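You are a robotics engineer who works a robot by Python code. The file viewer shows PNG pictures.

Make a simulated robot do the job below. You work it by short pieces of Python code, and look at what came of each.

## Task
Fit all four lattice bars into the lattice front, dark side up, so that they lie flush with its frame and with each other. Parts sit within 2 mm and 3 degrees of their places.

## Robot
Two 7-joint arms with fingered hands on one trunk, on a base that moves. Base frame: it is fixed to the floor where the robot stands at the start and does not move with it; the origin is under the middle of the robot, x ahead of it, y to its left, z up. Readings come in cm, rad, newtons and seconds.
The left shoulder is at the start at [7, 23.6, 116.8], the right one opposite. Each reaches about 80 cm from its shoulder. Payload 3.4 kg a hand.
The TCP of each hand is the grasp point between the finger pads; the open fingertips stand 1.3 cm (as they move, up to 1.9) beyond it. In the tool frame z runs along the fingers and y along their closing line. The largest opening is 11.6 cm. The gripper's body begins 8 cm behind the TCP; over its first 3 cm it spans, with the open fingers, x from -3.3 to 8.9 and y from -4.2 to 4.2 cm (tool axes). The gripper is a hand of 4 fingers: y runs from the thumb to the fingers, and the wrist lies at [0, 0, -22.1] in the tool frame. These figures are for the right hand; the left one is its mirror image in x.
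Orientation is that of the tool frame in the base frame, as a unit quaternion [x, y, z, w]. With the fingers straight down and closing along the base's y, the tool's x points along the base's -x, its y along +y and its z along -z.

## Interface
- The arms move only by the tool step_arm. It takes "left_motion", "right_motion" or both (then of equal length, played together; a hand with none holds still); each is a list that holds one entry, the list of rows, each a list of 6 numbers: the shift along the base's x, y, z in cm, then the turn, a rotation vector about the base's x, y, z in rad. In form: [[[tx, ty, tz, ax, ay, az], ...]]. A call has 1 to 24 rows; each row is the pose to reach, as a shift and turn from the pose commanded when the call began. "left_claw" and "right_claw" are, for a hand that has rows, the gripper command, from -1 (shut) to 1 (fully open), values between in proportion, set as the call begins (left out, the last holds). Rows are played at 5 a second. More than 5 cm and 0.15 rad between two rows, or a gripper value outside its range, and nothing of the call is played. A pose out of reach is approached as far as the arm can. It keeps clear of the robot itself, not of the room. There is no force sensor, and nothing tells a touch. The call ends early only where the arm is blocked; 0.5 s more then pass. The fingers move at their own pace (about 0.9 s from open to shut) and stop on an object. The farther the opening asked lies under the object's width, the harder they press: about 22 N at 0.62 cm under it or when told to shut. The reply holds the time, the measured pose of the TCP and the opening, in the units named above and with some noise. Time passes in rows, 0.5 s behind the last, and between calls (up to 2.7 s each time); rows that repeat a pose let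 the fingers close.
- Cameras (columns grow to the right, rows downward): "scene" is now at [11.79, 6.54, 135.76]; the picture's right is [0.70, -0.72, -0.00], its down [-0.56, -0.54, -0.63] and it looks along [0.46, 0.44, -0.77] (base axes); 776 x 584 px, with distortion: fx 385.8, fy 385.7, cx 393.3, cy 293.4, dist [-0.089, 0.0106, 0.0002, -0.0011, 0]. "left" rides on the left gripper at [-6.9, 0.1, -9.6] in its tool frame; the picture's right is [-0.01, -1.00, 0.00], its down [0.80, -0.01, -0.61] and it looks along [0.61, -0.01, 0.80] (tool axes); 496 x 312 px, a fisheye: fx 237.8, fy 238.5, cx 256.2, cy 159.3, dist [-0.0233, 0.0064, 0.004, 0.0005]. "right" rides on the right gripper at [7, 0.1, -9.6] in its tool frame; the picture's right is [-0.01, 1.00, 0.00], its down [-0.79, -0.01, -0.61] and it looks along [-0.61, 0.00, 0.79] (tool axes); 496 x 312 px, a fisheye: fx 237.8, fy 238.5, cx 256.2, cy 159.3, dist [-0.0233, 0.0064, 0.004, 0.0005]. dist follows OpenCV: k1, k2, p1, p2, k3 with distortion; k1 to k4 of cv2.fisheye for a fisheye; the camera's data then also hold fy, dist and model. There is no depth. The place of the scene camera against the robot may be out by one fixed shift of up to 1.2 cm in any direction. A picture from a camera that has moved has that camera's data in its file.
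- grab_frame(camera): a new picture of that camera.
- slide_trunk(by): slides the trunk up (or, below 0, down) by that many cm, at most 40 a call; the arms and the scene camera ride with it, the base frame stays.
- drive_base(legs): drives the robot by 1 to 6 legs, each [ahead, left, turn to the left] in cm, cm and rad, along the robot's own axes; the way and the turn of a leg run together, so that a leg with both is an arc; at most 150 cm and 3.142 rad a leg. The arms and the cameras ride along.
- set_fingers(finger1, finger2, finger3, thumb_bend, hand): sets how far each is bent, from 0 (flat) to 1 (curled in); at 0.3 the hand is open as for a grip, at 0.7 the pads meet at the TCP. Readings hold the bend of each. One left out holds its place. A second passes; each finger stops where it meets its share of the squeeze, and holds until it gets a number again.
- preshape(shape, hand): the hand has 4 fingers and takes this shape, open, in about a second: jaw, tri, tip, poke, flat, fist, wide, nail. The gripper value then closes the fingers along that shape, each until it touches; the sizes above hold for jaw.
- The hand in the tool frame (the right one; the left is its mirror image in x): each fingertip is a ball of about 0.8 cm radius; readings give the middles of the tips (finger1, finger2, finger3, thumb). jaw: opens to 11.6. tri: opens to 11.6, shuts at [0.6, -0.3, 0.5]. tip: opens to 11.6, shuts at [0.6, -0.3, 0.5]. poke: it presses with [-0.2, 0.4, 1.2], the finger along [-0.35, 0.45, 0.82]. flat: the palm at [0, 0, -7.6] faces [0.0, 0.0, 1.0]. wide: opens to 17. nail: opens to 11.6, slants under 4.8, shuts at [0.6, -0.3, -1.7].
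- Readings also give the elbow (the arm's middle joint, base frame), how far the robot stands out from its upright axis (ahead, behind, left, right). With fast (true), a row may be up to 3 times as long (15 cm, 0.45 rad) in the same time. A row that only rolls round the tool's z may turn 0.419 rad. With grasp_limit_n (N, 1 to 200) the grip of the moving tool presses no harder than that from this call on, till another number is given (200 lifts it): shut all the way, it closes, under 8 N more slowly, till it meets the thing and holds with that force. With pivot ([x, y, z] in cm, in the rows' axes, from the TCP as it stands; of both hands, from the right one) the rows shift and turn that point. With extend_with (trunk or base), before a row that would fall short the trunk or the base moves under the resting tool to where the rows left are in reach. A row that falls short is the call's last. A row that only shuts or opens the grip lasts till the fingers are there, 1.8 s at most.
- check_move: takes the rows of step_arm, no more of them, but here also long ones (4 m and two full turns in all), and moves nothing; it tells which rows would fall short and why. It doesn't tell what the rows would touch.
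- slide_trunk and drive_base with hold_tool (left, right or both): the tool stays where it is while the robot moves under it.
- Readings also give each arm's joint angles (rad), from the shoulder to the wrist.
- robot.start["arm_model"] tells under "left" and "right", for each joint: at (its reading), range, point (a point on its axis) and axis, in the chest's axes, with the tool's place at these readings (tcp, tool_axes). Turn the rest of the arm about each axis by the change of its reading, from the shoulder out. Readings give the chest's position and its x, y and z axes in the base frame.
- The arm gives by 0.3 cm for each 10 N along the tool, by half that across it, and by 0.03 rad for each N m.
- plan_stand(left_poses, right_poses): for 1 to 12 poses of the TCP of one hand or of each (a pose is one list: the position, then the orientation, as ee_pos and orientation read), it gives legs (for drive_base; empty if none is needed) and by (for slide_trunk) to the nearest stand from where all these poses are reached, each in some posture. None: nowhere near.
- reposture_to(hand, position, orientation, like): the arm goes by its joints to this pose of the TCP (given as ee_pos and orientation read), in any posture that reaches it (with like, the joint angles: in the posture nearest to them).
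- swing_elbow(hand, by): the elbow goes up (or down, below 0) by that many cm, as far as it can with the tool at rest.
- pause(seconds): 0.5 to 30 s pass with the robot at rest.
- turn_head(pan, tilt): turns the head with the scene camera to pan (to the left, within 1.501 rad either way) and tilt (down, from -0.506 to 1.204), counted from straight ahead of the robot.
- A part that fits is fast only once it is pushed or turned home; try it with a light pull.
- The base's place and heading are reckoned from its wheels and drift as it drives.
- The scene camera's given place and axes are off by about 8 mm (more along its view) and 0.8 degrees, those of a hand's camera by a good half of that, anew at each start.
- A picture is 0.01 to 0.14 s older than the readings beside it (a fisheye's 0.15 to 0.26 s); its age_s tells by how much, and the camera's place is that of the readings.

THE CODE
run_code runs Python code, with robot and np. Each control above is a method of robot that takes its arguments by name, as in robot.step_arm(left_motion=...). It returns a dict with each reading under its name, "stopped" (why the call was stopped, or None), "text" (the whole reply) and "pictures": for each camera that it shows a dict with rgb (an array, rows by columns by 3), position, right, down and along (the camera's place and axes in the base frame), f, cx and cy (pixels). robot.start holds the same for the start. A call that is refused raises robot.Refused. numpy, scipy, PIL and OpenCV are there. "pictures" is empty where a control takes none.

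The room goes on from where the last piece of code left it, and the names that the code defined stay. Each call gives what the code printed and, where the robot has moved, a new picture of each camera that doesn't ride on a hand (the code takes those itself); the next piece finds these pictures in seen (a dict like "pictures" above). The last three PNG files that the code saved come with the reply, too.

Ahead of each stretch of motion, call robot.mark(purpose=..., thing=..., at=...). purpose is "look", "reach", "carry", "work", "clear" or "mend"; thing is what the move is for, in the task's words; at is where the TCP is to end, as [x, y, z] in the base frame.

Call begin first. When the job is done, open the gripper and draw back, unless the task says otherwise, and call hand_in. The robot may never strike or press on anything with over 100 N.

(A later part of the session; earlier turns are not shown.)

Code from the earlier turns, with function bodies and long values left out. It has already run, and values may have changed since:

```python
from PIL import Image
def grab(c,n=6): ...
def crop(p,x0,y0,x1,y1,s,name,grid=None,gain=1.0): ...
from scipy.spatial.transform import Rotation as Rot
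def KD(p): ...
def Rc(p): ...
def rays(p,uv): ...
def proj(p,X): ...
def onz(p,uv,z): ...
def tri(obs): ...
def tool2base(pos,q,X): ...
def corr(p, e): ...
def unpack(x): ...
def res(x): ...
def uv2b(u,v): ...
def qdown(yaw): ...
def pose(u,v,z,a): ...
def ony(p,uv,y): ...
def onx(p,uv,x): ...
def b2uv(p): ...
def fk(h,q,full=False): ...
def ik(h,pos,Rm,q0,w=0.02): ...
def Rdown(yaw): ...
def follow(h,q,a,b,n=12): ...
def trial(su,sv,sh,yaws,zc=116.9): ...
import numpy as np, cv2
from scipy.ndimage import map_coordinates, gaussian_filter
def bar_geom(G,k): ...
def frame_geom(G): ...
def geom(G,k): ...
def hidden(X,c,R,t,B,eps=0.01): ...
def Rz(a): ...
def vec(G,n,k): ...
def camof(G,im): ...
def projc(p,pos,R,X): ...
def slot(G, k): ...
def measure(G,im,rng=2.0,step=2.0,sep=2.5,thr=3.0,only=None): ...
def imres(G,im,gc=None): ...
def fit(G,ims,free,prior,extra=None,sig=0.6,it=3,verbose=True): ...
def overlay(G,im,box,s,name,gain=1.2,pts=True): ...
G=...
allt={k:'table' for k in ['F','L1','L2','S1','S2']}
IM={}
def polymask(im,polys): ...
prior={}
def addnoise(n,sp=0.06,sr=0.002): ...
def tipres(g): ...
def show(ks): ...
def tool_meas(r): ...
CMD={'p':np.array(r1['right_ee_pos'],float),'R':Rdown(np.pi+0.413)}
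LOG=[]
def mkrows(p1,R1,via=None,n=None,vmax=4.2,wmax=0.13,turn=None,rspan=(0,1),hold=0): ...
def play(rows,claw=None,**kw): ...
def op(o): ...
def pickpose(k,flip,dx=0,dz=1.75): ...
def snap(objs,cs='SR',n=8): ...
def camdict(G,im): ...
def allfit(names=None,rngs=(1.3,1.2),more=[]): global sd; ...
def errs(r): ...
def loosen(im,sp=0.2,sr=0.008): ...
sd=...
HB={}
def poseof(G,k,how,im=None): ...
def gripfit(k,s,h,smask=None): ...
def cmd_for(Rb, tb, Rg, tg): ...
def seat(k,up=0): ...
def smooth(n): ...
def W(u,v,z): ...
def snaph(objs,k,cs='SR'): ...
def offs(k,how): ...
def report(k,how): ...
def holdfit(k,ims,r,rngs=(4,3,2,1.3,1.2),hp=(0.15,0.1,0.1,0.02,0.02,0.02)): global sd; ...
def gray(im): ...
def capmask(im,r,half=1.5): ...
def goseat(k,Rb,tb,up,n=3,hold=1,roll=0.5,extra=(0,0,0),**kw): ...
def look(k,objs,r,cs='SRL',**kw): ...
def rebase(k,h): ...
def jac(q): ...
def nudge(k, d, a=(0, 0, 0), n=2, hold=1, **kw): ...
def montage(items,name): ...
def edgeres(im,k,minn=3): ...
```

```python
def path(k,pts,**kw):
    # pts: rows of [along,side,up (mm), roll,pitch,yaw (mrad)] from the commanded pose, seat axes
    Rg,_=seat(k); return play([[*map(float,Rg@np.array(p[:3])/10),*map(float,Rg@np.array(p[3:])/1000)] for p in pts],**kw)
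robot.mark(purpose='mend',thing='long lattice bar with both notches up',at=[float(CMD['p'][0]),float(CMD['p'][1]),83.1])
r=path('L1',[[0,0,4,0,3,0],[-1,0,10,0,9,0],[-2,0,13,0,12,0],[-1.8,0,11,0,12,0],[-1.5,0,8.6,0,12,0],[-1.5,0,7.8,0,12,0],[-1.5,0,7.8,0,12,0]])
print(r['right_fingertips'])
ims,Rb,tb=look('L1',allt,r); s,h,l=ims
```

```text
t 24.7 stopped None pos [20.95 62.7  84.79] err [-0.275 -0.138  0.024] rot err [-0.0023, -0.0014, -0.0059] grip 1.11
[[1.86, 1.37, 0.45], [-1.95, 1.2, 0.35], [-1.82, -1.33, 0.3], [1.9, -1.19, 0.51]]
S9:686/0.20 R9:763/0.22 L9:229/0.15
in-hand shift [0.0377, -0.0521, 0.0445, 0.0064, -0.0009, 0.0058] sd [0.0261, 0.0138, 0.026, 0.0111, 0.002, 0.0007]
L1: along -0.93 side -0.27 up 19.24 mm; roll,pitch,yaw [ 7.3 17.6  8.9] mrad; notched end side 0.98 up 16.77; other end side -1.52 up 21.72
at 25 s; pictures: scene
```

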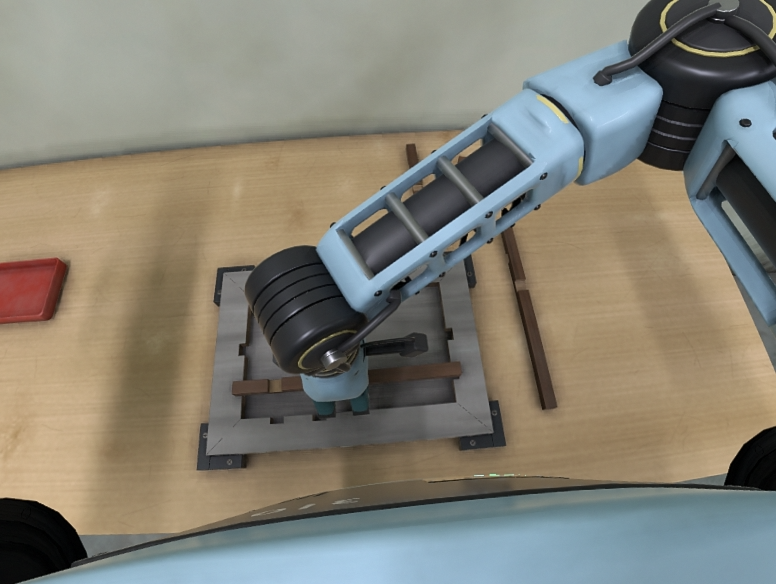

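```python
def dq(): print('dq',np.array(LOG[-1][1]['right_joint angles'])-LOG[-2][1]['right_joint angles'])
r=nudge('L1',[-0.4,0.27,-1.4],[0,0,-11.5]); dq()
ims,Rb,tb=look('L1',allt,r); s,h,l=ims
```

```text
t 25.4 stopped None pos [21.04 62.71 84.64] err [-0.176 -0.081  0.014] rot err [-0.0022, -0.0014, 0.0012] grip 1.11
dq [-0.004 -0.002 -0.003 -0.004 -0.002 -0.002  0.007]
S10:694/0.21 R10:747/0.21 L10:233/0.17
in-hand shift [0.0571, -0.0381, 0.0222, 0.016, -0.0019, 0.0047] sd [0.0268, 0.0131, 0.0273, 0.0107, 0.0024, 0.0008]
L1: along -0.84 side -0.61 up 16.51 mm; roll,pitch,yaw [17.4 16.9  2.6] mrad; notched end side -0.24 up 14.12; other end side -0.98 up 18.90
at 25 s; pictures: scene
```

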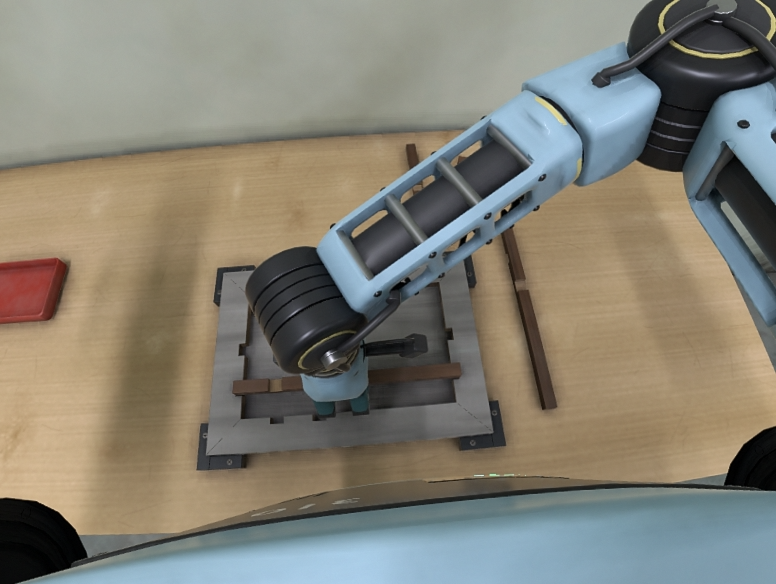

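```python
g=robot.grab_frame(camera='right'); print({k:v for k,v in g.items() if k!='pictures'},g['pictures']['right']['position'],h['p']['position'],g['pictures']['right']['age_s'])
old=h
ims,Rb,tb=look('L1',allt,r); s,h,l=ims
print(np.abs(old['p']['rgb']-h['p']['rgb']).mean(),np.abs(old['p']['rgb']-h['p']['rgb']).max())
for n in IM:
    if n[0]=='R' and int(n[1:])>=5: print(n,IM[n]['p']['position'],np.round(Rc(IM[n]['p'])@vec(G,'n'+n+'_',3),3),IM[n]['p']['age_s'])
```

```text
{'stopped': None, 'text': 'taken', 'taken': ''} [23.83 56.45 94.26] [23.83 56.45 94.26] 0.229
S11:697/0.21 R11:751/0.20 L11:235/0.19
in-hand shift [0.0572, -0.0379, 0.0225, 0.0165, -0.0018, 0.0047] sd [0.0267, 0.013, 0.0271, 0.0106, 0.0024, 0.0008]
L1: along -0.84 side -0.61 up 16.52 mm; roll,pitch,yaw [17.9 17.   2.7] mrad; notched end side -0.23 up 14.13; other end side -0.99 up 18.91
0.30913064 2.375
R5 [23.93 56.29 94.68] [0.075 0.026 0.122] 0.22
R6 [23.87 56.29 94.28] [0.049 0.014 0.071] 0.232
R7 [23.87 56.45 94.17] [ 0.026 -0.001 -0.082] 0.227
R8 [23.9  56.49 93.95] [ 0.036 -0.042 -0.042] 0.222
R9 [23.9  56.46 94.36] [-0.008 -0.022  0.168] 0.232
R10 [23.83 56.45 94.26] [ 0.082 -0.011  0.019] 0.229
R11 [23.83 56.45 94.26] [ 0.083 -0.011  0.02 ] 0.229
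at 25 s; pictures: none, as the robot has not moved
```

```python
r=robot.pause(seconds=0.5); LOG.append((dict(CMD),r)); dq(); print(r['time'],tool_meas(r)[0]-CMD['p'],r['right_fingertips'])
ims,Rb,tb=look('L1',allt,r); s,h,l=ims
```

```text
dq [ 0.     0.     0.     0.    -0.002  0.     0.   ]
25.9 [-0.196 -0.081  0.004] [[1.86, 1.37, 0.45], [-1.95, 1.2, 0.35], [-1.82, -1.33, 0.3], [1.9, -1.19, 0.51]]
S12:604/0.18 R12:740/0.21 L12:233/0.17
in-hand shift [0.0552, -0.0557, 0.0311, 0.0068, -0.0011, 0.0056] sd [0.0266, 0.0162, 0.0275, 0.0132, 0.0024, 0.0008]
L1: along -0.85 side -0.03 up 15.96 mm; roll,pitch,yaw [ 9.3 18.9 -0.5] mrad; notched end side -0.10 up 13.30; other end side 0.04 up 18.61
at 26 s; pictures: scene
```

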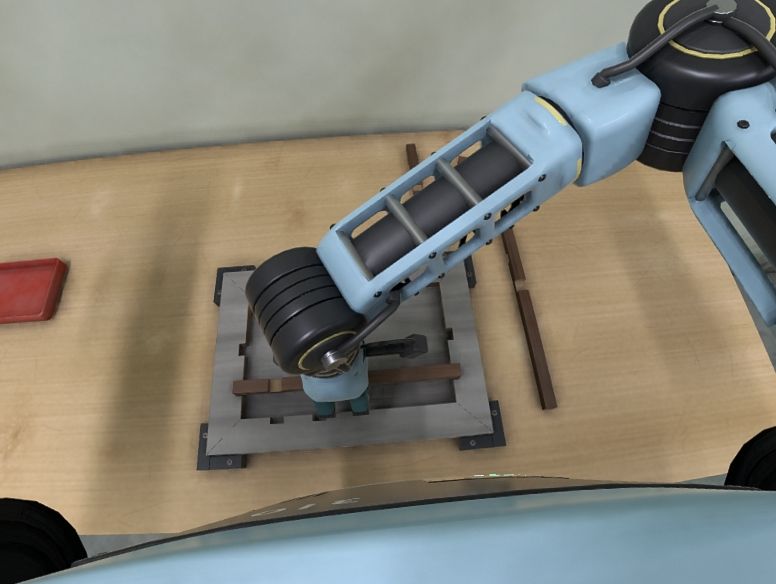

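```python
robot.mark(purpose='work',thing='long lattice bar with both notches up',at=[float(CMD['p'][0]),float(CMD['p'][1]),83.05])
r=path('L1',[[0,0,-1,0,0,0],[0.2,0,-2.2,0,0,0],[0.6,0,-3.0,0,0,0]]+[[0.6,0,-3.0,0,0,0]]*3); dq()
ims,Rb,tb=look('L1',allt,r); s,h,l=ims
```

```text
t 27.1 stopped None pos [21.02 62.66 84.32] err [-0.172 -0.186 -0.006] rot err [-0.0022, -0.0014, 0.0012] grip 1.09
dq [-0.005 -0.001 -0.007 -0.001 -0.005 -0.003  0.002]
S13:621/0.18 R13:735/0.18 L13:233/0.16
in-hand shift [0.0438, -0.0484, 0.0431, 0.0076, -0.0015, 0.0039] sd [0.0278, 0.0165, 0.0284, 0.0131, 0.0021, 0.0009]
L1: along -0.87 side 0.31 up 13.17 mm; roll,pitch,yaw [ 9.8 18.4 -2.1] mrad; notched end side 0.01 up 10.57; other end side 0.62 up 15.76
at 27 s; pictures: scene
```

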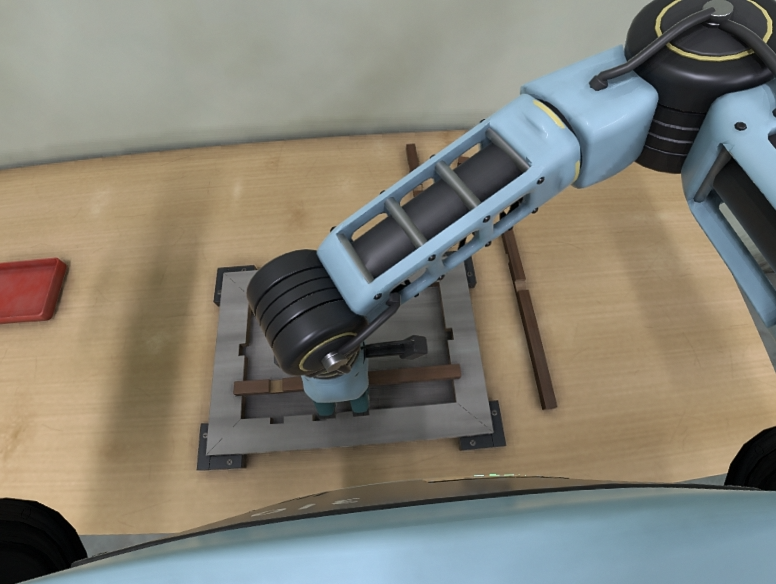

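```python
r=path('L1',[[0.6,-0.2,-0.5,0,0,0]]+[[1.1,-0.35,-0.9,0,0,0]]*4); dq()
ims,Rb,tb=look('L1',allt,r); s,h,l=ims
edgeres(s,'L1',2)
```

```text
t 28.2 stopped None pos [21.08 62.74 84.28] err [-0.101 -0.221  0.044] rot err [-0.0022, -0.0014, 0.0012] grip 1.09
dq [ 0.     0.    -0.002 -0.002 -0.002 -0.002 -0.002]
S14:616/0.18 R14:741/0.21 L14:231/0.15
in-hand shift [0.0508, -0.0415, 0.038, 0.0092, -0.0024, 0.007] sd [0.027, 0.0156, 0.0278, 0.0125, 0.0021, 0.001]
L1: along -0.98 side -0.39 up 12.64 mm; roll,pitch,yaw [11.8 17.3  1.5] mrad; notched end side -0.18 up 10.20; other end side -0.60 up 15.08
  S14 L1 [14.08, -0.79, 1.29]->[9.74, -0.79, 1.29] n=10 px +0.06 y -0.07mm(0.8) z +0.30mm(0.2) str 12
  S14 L1 [14.08, -0.79, 1.29]->[14.08, 0.79, 1.29] n=5 px -0.06 x +0.08mm(0.8) z +0.18mm(0.3) str 21
  S14 L1 [2.77, -0.79, 1.29]->[-14.08, -0.79, 1.29] n=11 px -0.24 y +0.30mm(0.8) z -1.20mm(0.2) str 9
  S14 L1 [-14.08, -0.79, 1.29]->[-14.08, 0.79, 1.29] n=5 px -0.12 x +0.15mm(0.8) z -0.81mm(0.1) str 13
at 28 s; pictures: scene
```

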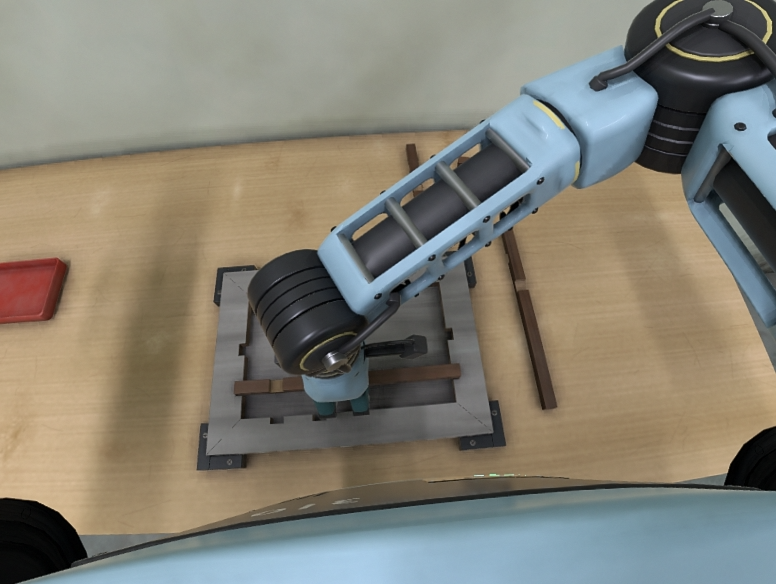

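```python
def profile(im,A,B,wv,n=61,m=9):
    # mean luminance along A->B (frame axes), averaged across +-wv
    RF,tF=poseof(G,'F','table'); pos,R=camof(G,im); A=np.array(A,float); B=np.array(B,float); t=np.linspace(0,1,n); out=0
    for w in np.linspace(-1,1,m):
        X=(A+(B-A)*t[:,None]+w*np.array(wv))@RF.T+tF; u=projc(im['p'],pos,R,X); out=out+map_coordinates(im['p']['rgb']@[.3,.55,.15],[u[:,1],u[:,0]],order=3)/m
    return t,out
import matplotlib; matplotlib.use('Agg'); import matplotlib.pyplot as plt
H=G['fh']; fig,ax=plt.subplots(3,4,figsize=(18,12))
for n in ('S1','S2','S3','S4','S0','L0'):
    for j,(u,sg) in enumerate([(G['pu1'],1),(G['pu1'],-1),(G['pu2'],1),(G['pu2'],-1)]):
        t,o=profile(IM[n],[u,sg*13.5,H],[u,sg*14.7,H],[0.45,0,0]); ax[0,j].plot(13.5+1.2*t,o,label=n); ax[0,j].set_title(f'pocket back u={u:.1f} side {sg}'); ax[0,j].axvline(G['fb']+G['pd'])
    for j,sg in enumerate((1,-1)):
        t,o=profile(IM[n],[4.5,sg*12.7,H],[4.5,sg*13.9,H],[2,0,0],m=25); ax[1,j].plot(12.7+1.2*t,o); ax[1,j].axvline(G['fb']); ax[1,j].set_title(f'wall {sg}')
        t,o=profile(IM[n],[G['pu1']-1.3,sg*13.7,H],[G['pu1']+1.3,sg*13.7,H],[0,0.15,0]); ax[1,2+j].plot(-1.3+2.6*t,o); ax[1,2+j].set_title(f'pocket across {sg}')
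        for e in (-1,1): ax[1,2+j].axvline(e*G['wp']/2)
for n in ('S7','S8','S12','S13','S14'):
    d,a,_,_=offs('L1',IM[n]['objs']['L1'])
    for j,sg in enumerate((1,-1)):
        z=H-G['fd']+d[2]-sg*a[1]*14.08+G['h']; t,o=profile(IM[n],[G['pu1'],sg*13.5,z],[G['pu1'],sg*14.7,z],[0.45,0,0]); ax[2,j].plot(13.5+1.2*t,o,label=n); ax[2,j].set_title(f'bar end {sg}'); ax[2,j].axvline(G['fb']+G['pd'])
ax[0,0].legend(); ax[2,0].legend()
for a_ in ax.ravel(): a_.grid()
plt.tight_layout(); plt.savefig('a.png',dpi=85); plt.close()
montage([(IM['S14']['p'],(225,370,260,405),11,1.2),(IM['S14']['p'],(438,355,473,390),11,1.2),(IM['S2']['p'],(225,370,260,405),11,1.2),(IM['S2']['p'],(438,355,473,390),11,1.2)],'b.png')
```

```text
Traceback (most recent call last):
  File "code44", line 8, in <module>
    import matplotlib; matplotlib.use('Agg'); import matplotlib.pyplot as plt
    ^^^^^^^^^^^^^^^^^
ModuleNotFoundError: No module named 'matplotlib'
at 28 s; pictures: none, as the robot has not moved
```

```python
H=G['fh']
def edgepos(t,o,lo,hi):
    x=lo+(hi-lo)*t; g=np.abs(np.gradient(gaussian_filter(o,1.5),x)); j=np.argmax(g[3:-3])+3; sel=np.abs(x-x[j])<0.18; w=np.clip(g[sel]-0.3*g[j],0,None)
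    return round(float((x[sel]*w).sum()/w.sum()),3)
for n in ('S1','S2','S3','S4','S0','L0'):
    o1=[edgepos(*profile(IM[n],[u,sg*13.75,H],[u,sg*14.6,H],[0.45,0,0]),13.75,14.6) for u,sg in [(G['pu1'],1),(G['pu1'],-1),(G['pu2'],1),(G['pu2'],-1)]]
    o2=[edgepos(*profile(IM[n],[4.5,sg*12.95,H],[4.5,sg*13.8,H],[2,0,0],m=25),12.95,13.8) for sg in (1,-1)]
    o3=[edgepos(*profile(IM[n],[G['pu1']+e*0.45,sg*13.7,H],[G['pu1']+e*1.3,sg*13.7,H],[0,0.15,0]),e*.45,e*1.3) for sg in (1,-1) for e in (-1,1)]
    print(n,'backs',o1,'walls',o2,'across',o3)
for n in ('S5','S6','S7','S8','S9','S12','S13','S14'):
    d,a,_,_=offs('L1',IM[n]['objs']['L1']); o=[]
    for sg in (1,-1):
        z=H-G['fd']+d[2]-sg*a[1]*14.08+G['h']; o.append(edgepos(*profile(IM[n],[G['pu1'],sg*13.5,z],[G['pu1'],sg*14.7,z],[0.45,0,0]),13.5,14.7))
    print(n,o,'centre',round((o[0]-o[1])/2-a[1]*1.3,3),'fit',round(d[0],3),'len',round(sum(o),3))
montage([(IM['S14']['p'],(225,370,260,405),11,1.2),(IM['S14']['p'],(438,355,473,390),11,1.2),(IM['S2']['p'],(225,370,260,405),11,1.2),(IM['S2']['p'],(438,355,473,390),11,1.2)],'b.png')
```

```text
S1 backs [14.107, 14.132, 14.099, 14.12] walls [13.273, 13.305] across [-0.828, 0.841, -0.82, 0.82]
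S2 backs [14.1, 14.136, 14.094, 14.118] walls [13.277, 13.307] across [-0.821, 0.834, -0.807, 0.83]
S3 backs [14.102, 14.13, 14.105, 14.119] walls [13.275, 13.309] across [-0.84, 0.808, -0.817, 0.862]
S4 backs [14.103, 14.134, 14.104, 14.119] walls [13.279, 13.308] across [-0.839, 0.808, -0.814, 0.867]
S0 backs [14.12, 14.126, 14.141, 14.13] walls [13.306, 13.28] across [-0.793, 0.783, -0.847, 0.855]
L0 backs [14.119, 14.139, 14.117, 14.142] walls [13.317, 13.313] across [-0.819, 0.801, -0.885, 0.825]
S5 [13.972, 14.194] centre -0.105 fit -0.102 len 28.166
S6 [13.907, 14.211] centre -0.158 fit -0.181 len 28.118
S7 [14.136, 14.059] centre 0.032 fit -0.016 len 28.195
S8 [14.111, 14.095] centre 0.011 fit -0.006 len 28.206
S9 [14.001, 14.155] centre -0.1 fit -0.093 len 28.156
S12 [14.041, 14.125] centre -0.067 fit -0.085 len 28.166
S13 [14.033, 14.14] centre -0.077 fit -0.087 len 28.173
S14 [14.012, 14.153] centre -0.093 fit -0.098 len 28.165
at 28 s; pictures: b.png
```

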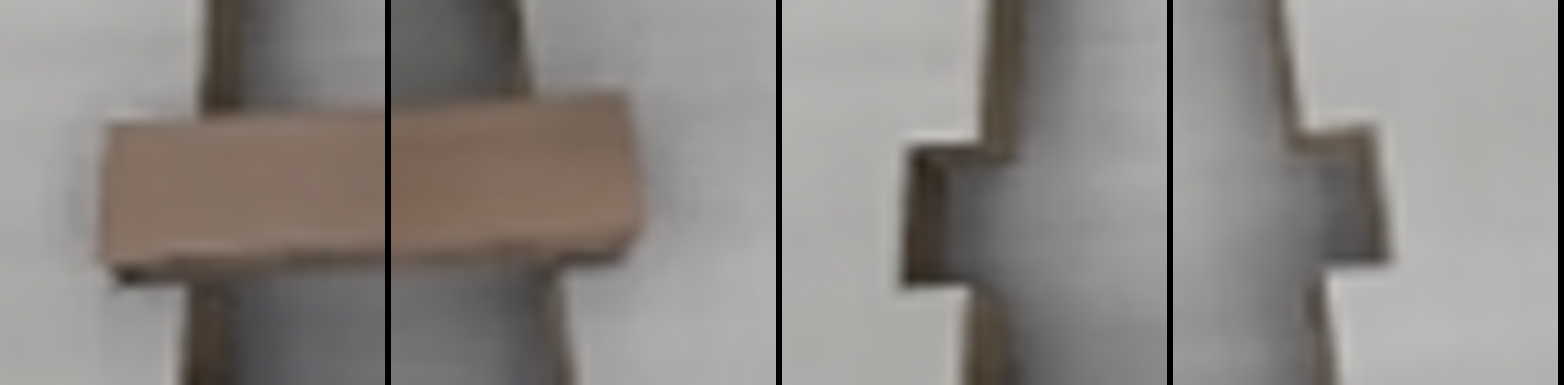

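```python
r=path('L1',[[0.7,0.2,-0.2,0,0,0],[1.3,0.35,-0.5,0,0,0],[1.3,0.35,-1.4,0,0,0]]+[[1.3,0.35,-2.4,0,0,0]]*4); dq()
ims,Rb,tb=look('L1',allt,r); s,h,l=ims
edgeres(s,'L1',2)
```

```text
t 29.7 stopped None pos [20.94 62.86 83.91] err [-0.158 -0.207 -0.086] rot err [0.0005, -0.0009, 0.0012] grip 1.09
dq [-0.007 -0.011 -0.005 -0.012 -0.005 -0.002  0.   ]
S15:617/0.20 R15:760/0.21 L15:227/0.17
in-hand shift [0.0411, -0.0683, 0.0167, 0.0015, -0.0152, 0.0041] sd [0.0267, 0.0158, 0.0271, 0.0127, 0.0022, 0.0008]
L1: along 0.07 side -0.14 up 9.50 mm; roll,pitch,yaw [ 4.3  4.  -1.6] mrad; notched end side -0.37 up 8.94; other end side 0.09 up 10.06
  S15 L1 [14.08, -0.79, 1.29]->[9.74, -0.79, 1.29] n=9 px +0.21 y -0.27mm(0.8) z +1.14mm(0.2) str 13
  S15 L1 [14.08, -0.79, 1.29]->[14.08, 0.79, 1.29] n=5 px -0.06 x +0.08mm(0.8) z +0.20mm(0.3) str 22
  S15 L1 [2.77, -0.79, 1.29]->[-14.08, -0.79, 1.29] n=12 px -0.01 y +0.02mm(0.8) z -0.08mm(0.2) str 10
  S15 L1 [-14.08, -0.79, 1.29]->[-14.08, 0.79, 1.29] n=5 px -0.13 x +0.16mm(0.8) z -0.87mm(0.1) str 14
at 30 s; pictures: scene
```

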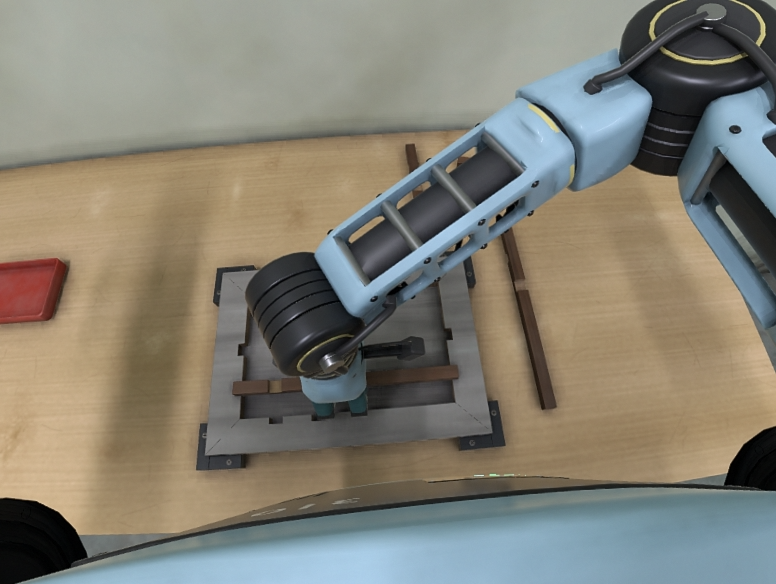

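```python
r=path('L1',[[-0.3,0,-1.5,0,0,0],[-0.5,0,-4,0,0,0],[-0.6,0,-6.8,0,0,0],[-0.6,0,-9,0,0,0]]+[[-0.6,0,-10.2,0,0,0]]*4); dq(); print(r['right_fingertips'])
ims,Rb,tb=look('L1',allt,r); s,h,l=ims
overlay(G,h,(0,0,496,312),3,'a.png'); crop(s['p'],200,320,500,460,5,'b.png',gain=1.3)
```

```text
t 31.4 stopped None pos [20.95 62.81 82.95] err [-0.171 -0.202 -0.026] rot err [-0.0001, 0.0019, -0.0033] grip 1.09
dq [-0.014 -0.001 -0.021 -0.006 -0.024 -0.015  0.004]
[[1.86, 1.37, 0.45], [-1.95, 1.2, 0.35], [-1.82, -1.33, 0.3], [1.9, -1.19, 0.51]]
S16:622/0.19 R16:776/0.24 L16:220/0.16
in-hand shift [0.01, -0.0522, 0.0569, 0.0054, -0.0141, 0.006] sd [0.025, 0.0151, 0.0243, 0.0124, 0.0025, 0.0008]
L1: along -0.53 side -0.04 up 0.67 mm; roll,pitch,yaw [6.  3.4 0.8] mrad; notched end side 0.08 up 0.19; other end side -0.15 up 1.15
at 31 s; pictures: scene, a.png, b.png
```

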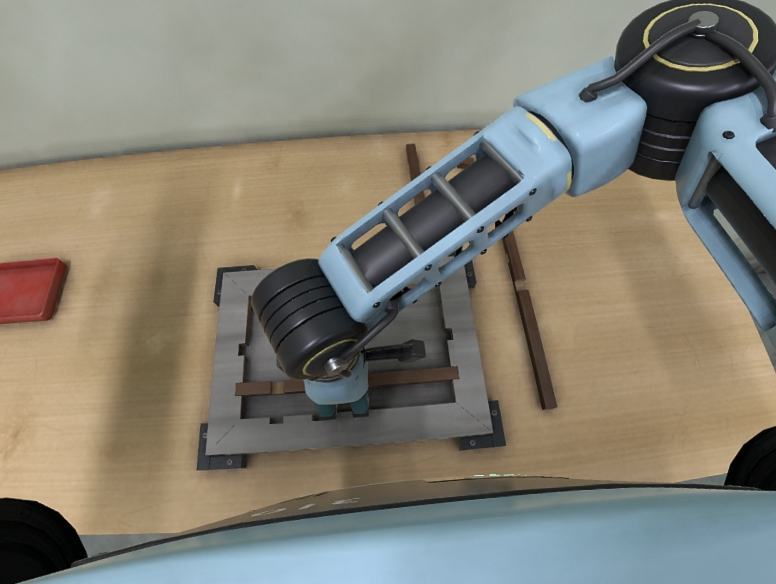

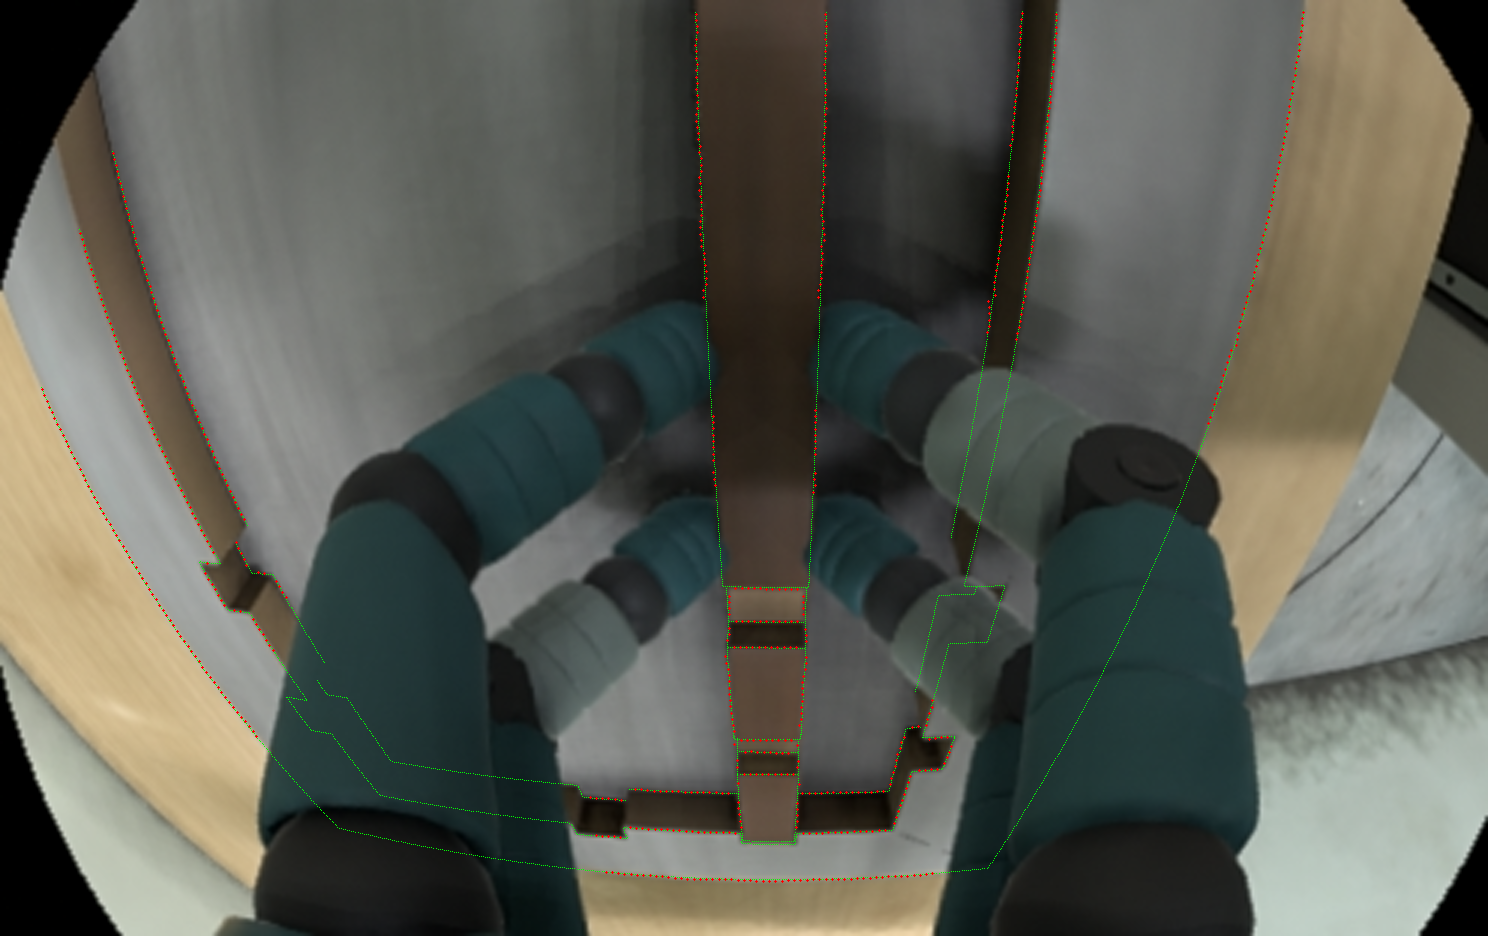

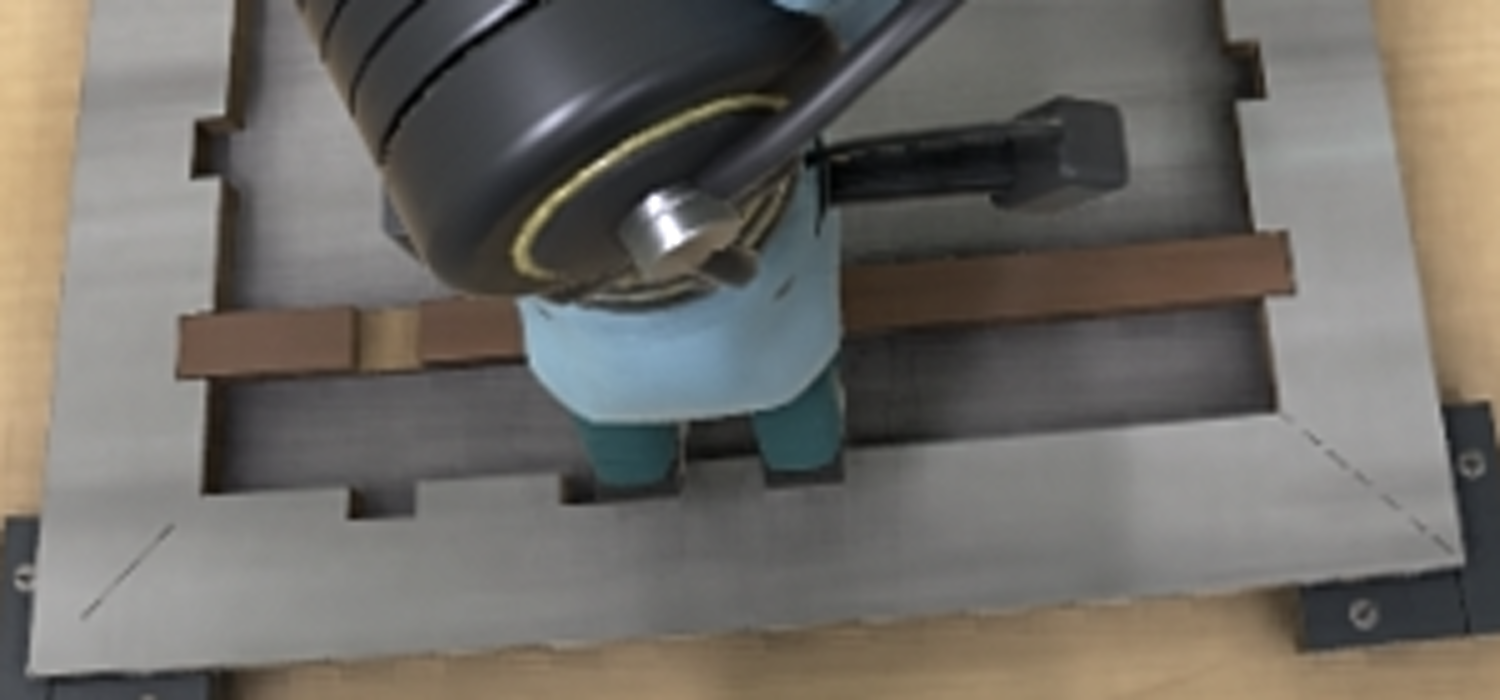

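```python
G.update({f'L1in_{j}':v for j,v in enumerate([-0.05,0,0.06,0,0,0])})
objs=dict(allt); objs['L1']='L1in'
EP=np.array([-0.18,-0.05,0.03]); ER=Rot.from_rotvec([-0.001,0.001,-0.003]).as_matrix()
pp,Rp=pickpose('S1',True,dz=1.38); hov=pp+[0,0,3.5]-EP; p0=CMD['p']
rows=mkrows(hov,ER.T@Rp,via=[p0+[0,0,12],p0+[0,0,10],hov+[0,0,7]],n=19,rspan=(0.15,0.95),hold=2)
A=np.array(rows); print(np.c_[b2uv(A[:,:3]+p0),A[:,2]+p0[2]].round(1).tolist()); print(np.linalg.norm(np.diff(A[:,:3],axis=0),axis=1).max(),np.linalg.norm(np.diff(A[:,3:],axis=0),axis=1).max())
t=robot.check_move(right_motion=[rows])['text']; print(t)
```

```text
[[44.1, 49.7, 83.2], [44.1, 49.7, 83.9], [44.1, 49.7, 85.1], [44.2, 49.7, 86.9], [44.7, 49.5, 89.1], [46.5, 48.8, 91.1], [49.4, 47.6, 91.9], [52.7, 46.3, 92.1], [56.2, 44.9, 91.9], [59.7, 43.5, 91.5], [63.2, 42.2, 91.0], [66.4, 40.9, 90.3], [69.4, 39.7, 89.5], [71.9, 38.7, 88.7], [73.9, 38.0, 87.7], [75.2, 37.4, 86.7], [75.9, 37.1, 85.7], [76.1, 37.1, 85.1], [76.1, 37.1, 84.9], [76.1, 37.1, 84.9], [76.1, 37.1, 84.9]]
3.824040126859852 0.15349506994358836
every row is in reach
right fingertips at the last pose, as now bent (base frame): [[53.1, 64.2, 84.5], [56.6, 65.7, 84.5], [57.7, 63.4, 84.5], [54.2, 61.9, 84.4]]
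at 31 s; pictures: scene
```

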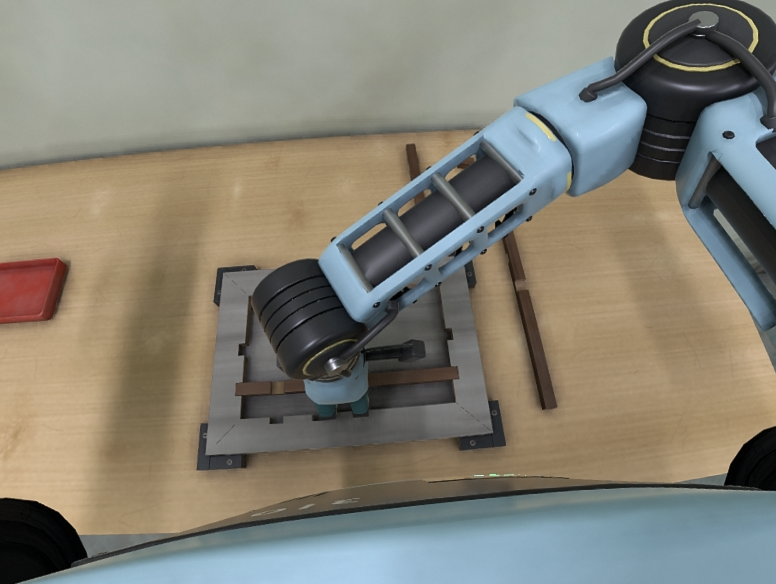

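```python
robot.mark(purpose='clear',thing='long lattice bar with both notches up',at=[float(p0[0]),float(p0[1]),89.0])
r=play([[0,0,0,0,0,0]],claw=op(2.4)); print(r['right_fingertips'])
pp,Rp=pickpose('S1',True,dx=-0.56,dz=1.38); hov=pp+[0,0,3.5]-EP; p0=CMD['p']
rows=mkrows(hov,ER.T@Rp,via=[p0+[0,0,12],p0+[0,0,10],hov+[0,0,7]],n=20,rspan=(0.15,0.95),hold=2)
robot.mark(purpose='reach',thing='short lattice bar with one notch up and one down',at=[*map(float,pp)])
r=play(rows); print(r['right_joint angles'])
s,h,l=snap(objs,'SRL')
overlay(G,h,(0,0,496,312),3,'a.png'); overlay(G,s,(180,100,600,480),3,'b.png')
```

```text
t 32.9 stopped None pos [20.84 62.83 82.93] err [-0.281 -0.182 -0.046] rot err [-0.0028, 0.0013, -0.0033] grip 2.14
[[1.99, 1.39, 0.23], [-1.92, 1.39, 0.21], [-1.93, -1.4, 0.27], [1.85, -1.33, 0.16]]
t 37.4 stopped None pos [54.97 63.5  84.92] err [-0.096 -0.123  0.037] rot err [0.0005, 0.0034, -0.0029] grip 2.36
[1.522, 0.255, -1.817, 1.126, -1.499, 1.314, 2.421]
at 37 s; pictures: scene, a.png, b.png
```

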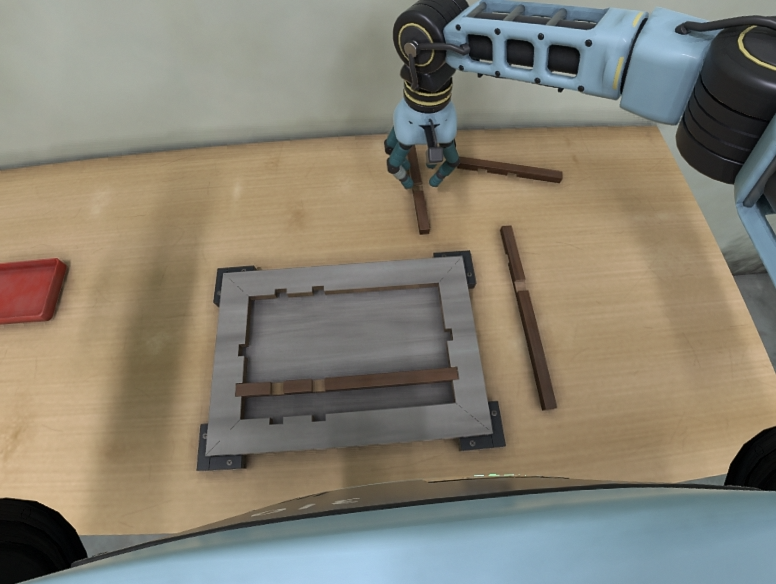

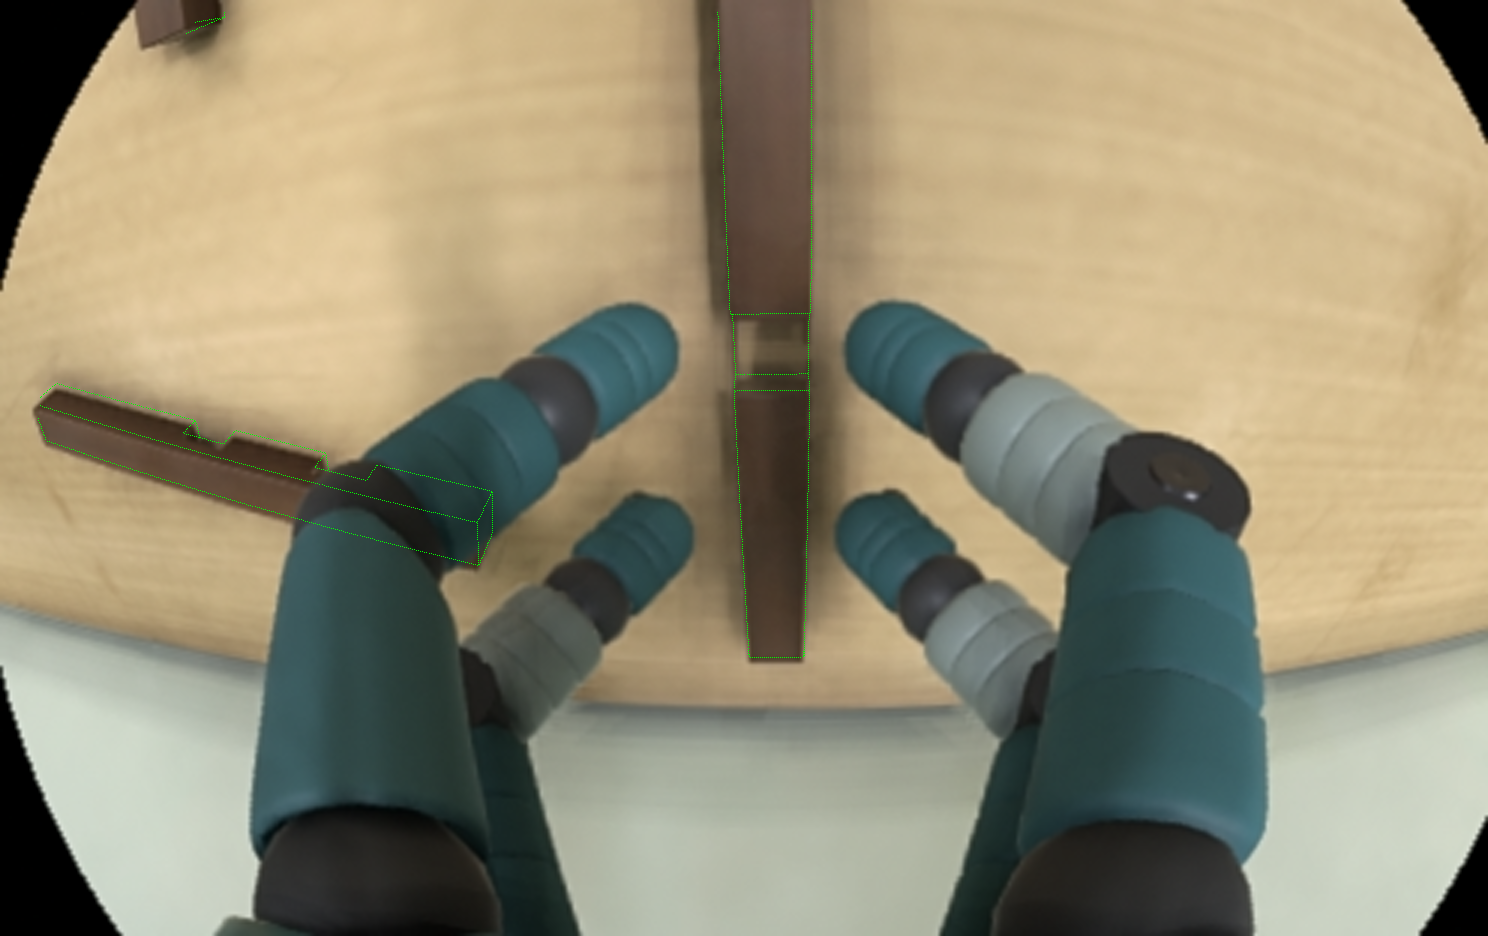

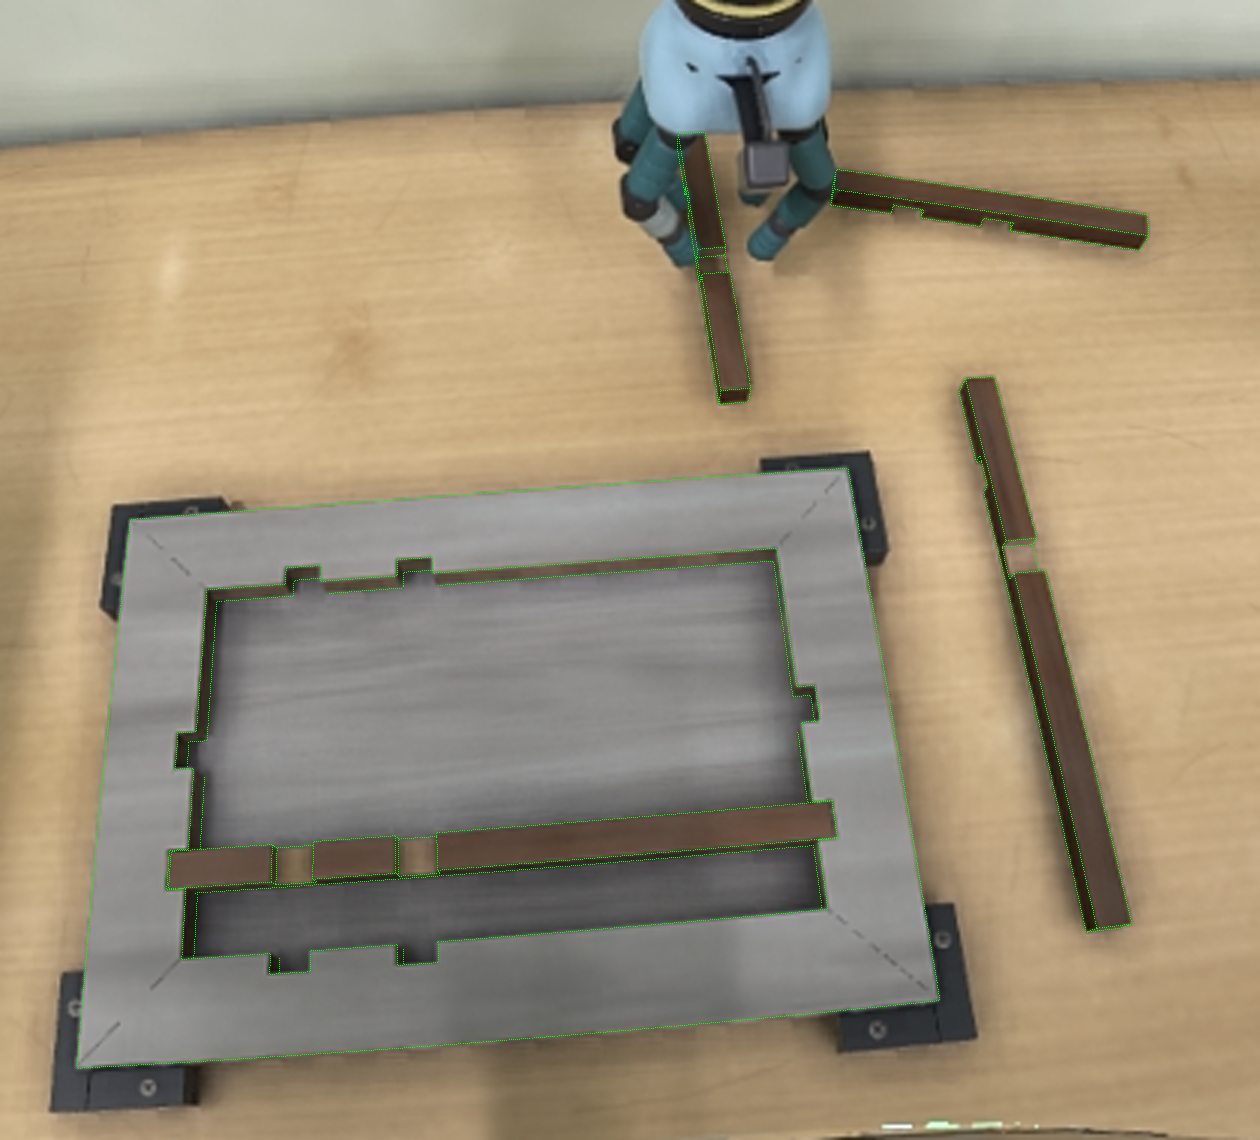

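```python
HREF=HB['L1']
FMO=[[(200,98),(230,100),(232,130),(190,160),(185,160),(210,160),(236,168),(235,192),(207,222),(180,250),(200,312),(75,312),(78,260),(92,160),(150,122)],
    [(277,104),(300,96),(350,118),(425,146),(430,270),(428,312),(308,312),(330,245),(298,215),(274,190),(274,168),(298,160),(315,158),(277,130)]]
def hoverfit(k,ims,r,more=[]):
    global sd
    fr=[k+c for c in 'xya']+more
    for im in ims:
        if im['cam']=='R': polymask(im,FMO); fr+=addnoise(im['id'],0.12,0.002)
        else: capmask(im,r,2.1); fr+=addnoise(im['id'],0.08,0.0015)
    old=[G[k+c] for c in 'xya']
    for i,rng in enumerate((3,2,1.3,1.2)):
        for im in ims: measure(G,im,rng=rng,sep=2.2)
        sd=fit(G,ims,fr,prior,it=2,verbose=i==3)
    print(k,'shift',np.array([G[k+c] for c in 'xya'])-old)
def pickcmd(k,h,dx,flip=True,low=0.0):
    pos,R=camof(G,h); Rb,tb=poseof(G,k,'table'); tb=tb+Rb@[dx,0,-low]
    if not flip: Rb=Rb@Rz(np.pi)
    Rt=Rb@HREF[0].T; pt=tb-Rt@HREF[1]; D=Rt@R.T
    return pt+D@(CMD['p']+EP-pos)-EP,D@CMD['R']
for j,v in enumerate((0.1,0.1,0.2,0.02,0.02,0.01)): prior[f'L1in_{j}']=(0,v)
hoverfit('S1',[s,h,l],r,[f'L1in_{j}' for j in range(6)]); report('L1','L1in')
tp,tR=pickcmd('S1',h,-0.56,low=0.04); print(tp-CMD['p'],Rot.from_matrix(tR@CMD['R'].T).as_rotvec(),tp+EP-pp)
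```

```text
S17:1297/0.21 R17:342/0.27 L17:333/0.15
S1 shift [-0.003 -0.01  -0.003]
L1: along 0.17 side 0.12 up 1.34 mm; roll,pitch,yaw [-1.4  0.2  1.2] mrad; notched end side 0.29 up 1.31; other end side -0.05 up 1.37
[ 0.04   0.062 -3.627] [ 0.002 -0.007  0.017] [ 0.04   0.062 -0.127]
at 37 s; pictures: none, as the robot has not moved
```

```python
r=play(mkrows(tp,tR,n=6,hold=1))
r=play([[0,0,0,0,0,0]],claw=-1,grasp_limit_n=14); print(r['right_fingertips'])
s,h=snap(objs,'SR'); capmask(s,r)
Rb,tb=gripfit('S1',s,h)
print(HB['S1'][1],HREF[1],Rot.from_matrix(HREF[0].T@HB['S1'][0]).as_rotvec(),HREF[0].T@(HB['S1'][1]-HREF[1]))
overlay(G,h,(0,0,496,312),3,'a.png')
```

```text
t 39.3 stopped None pos [55.02 63.57 81.38] err [-0.087 -0.115  0.125] rot err [-0.0002, 0.0068, -0.0011] grip 2.58
t 40.5 stopped None pos [54.96 63.57 81.37] err [-0.147 -0.115  0.115] rot err [0.0041, 0.0058, -0.0011] grip 1.46
[[1.97, 1.34, 0.45], [-1.91, 1.25, 0.42], [-1.89, -1.44, 0.45], [1.88, -1.32, 0.26]]
S18:1302/0.26 R18:341/0.26
S18:1301/0.23 R18:343/0.27
S18:1293/0.22 R18:342/0.26
S18:1292/0.22 R18:342/0.26
moved [0.084, -0.0614, -0.0036] cam noise [0.022, -0.076, 0.042] [0.001, 0.0014, 0.0006]
[-0.135 -0.548 12.693] [-0.021 -1.068 12.374] [-0.003 -0.002 -0.005] [ 0.607 -0.112  0.067]
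at 41 s; pictures: scene, a.png
```

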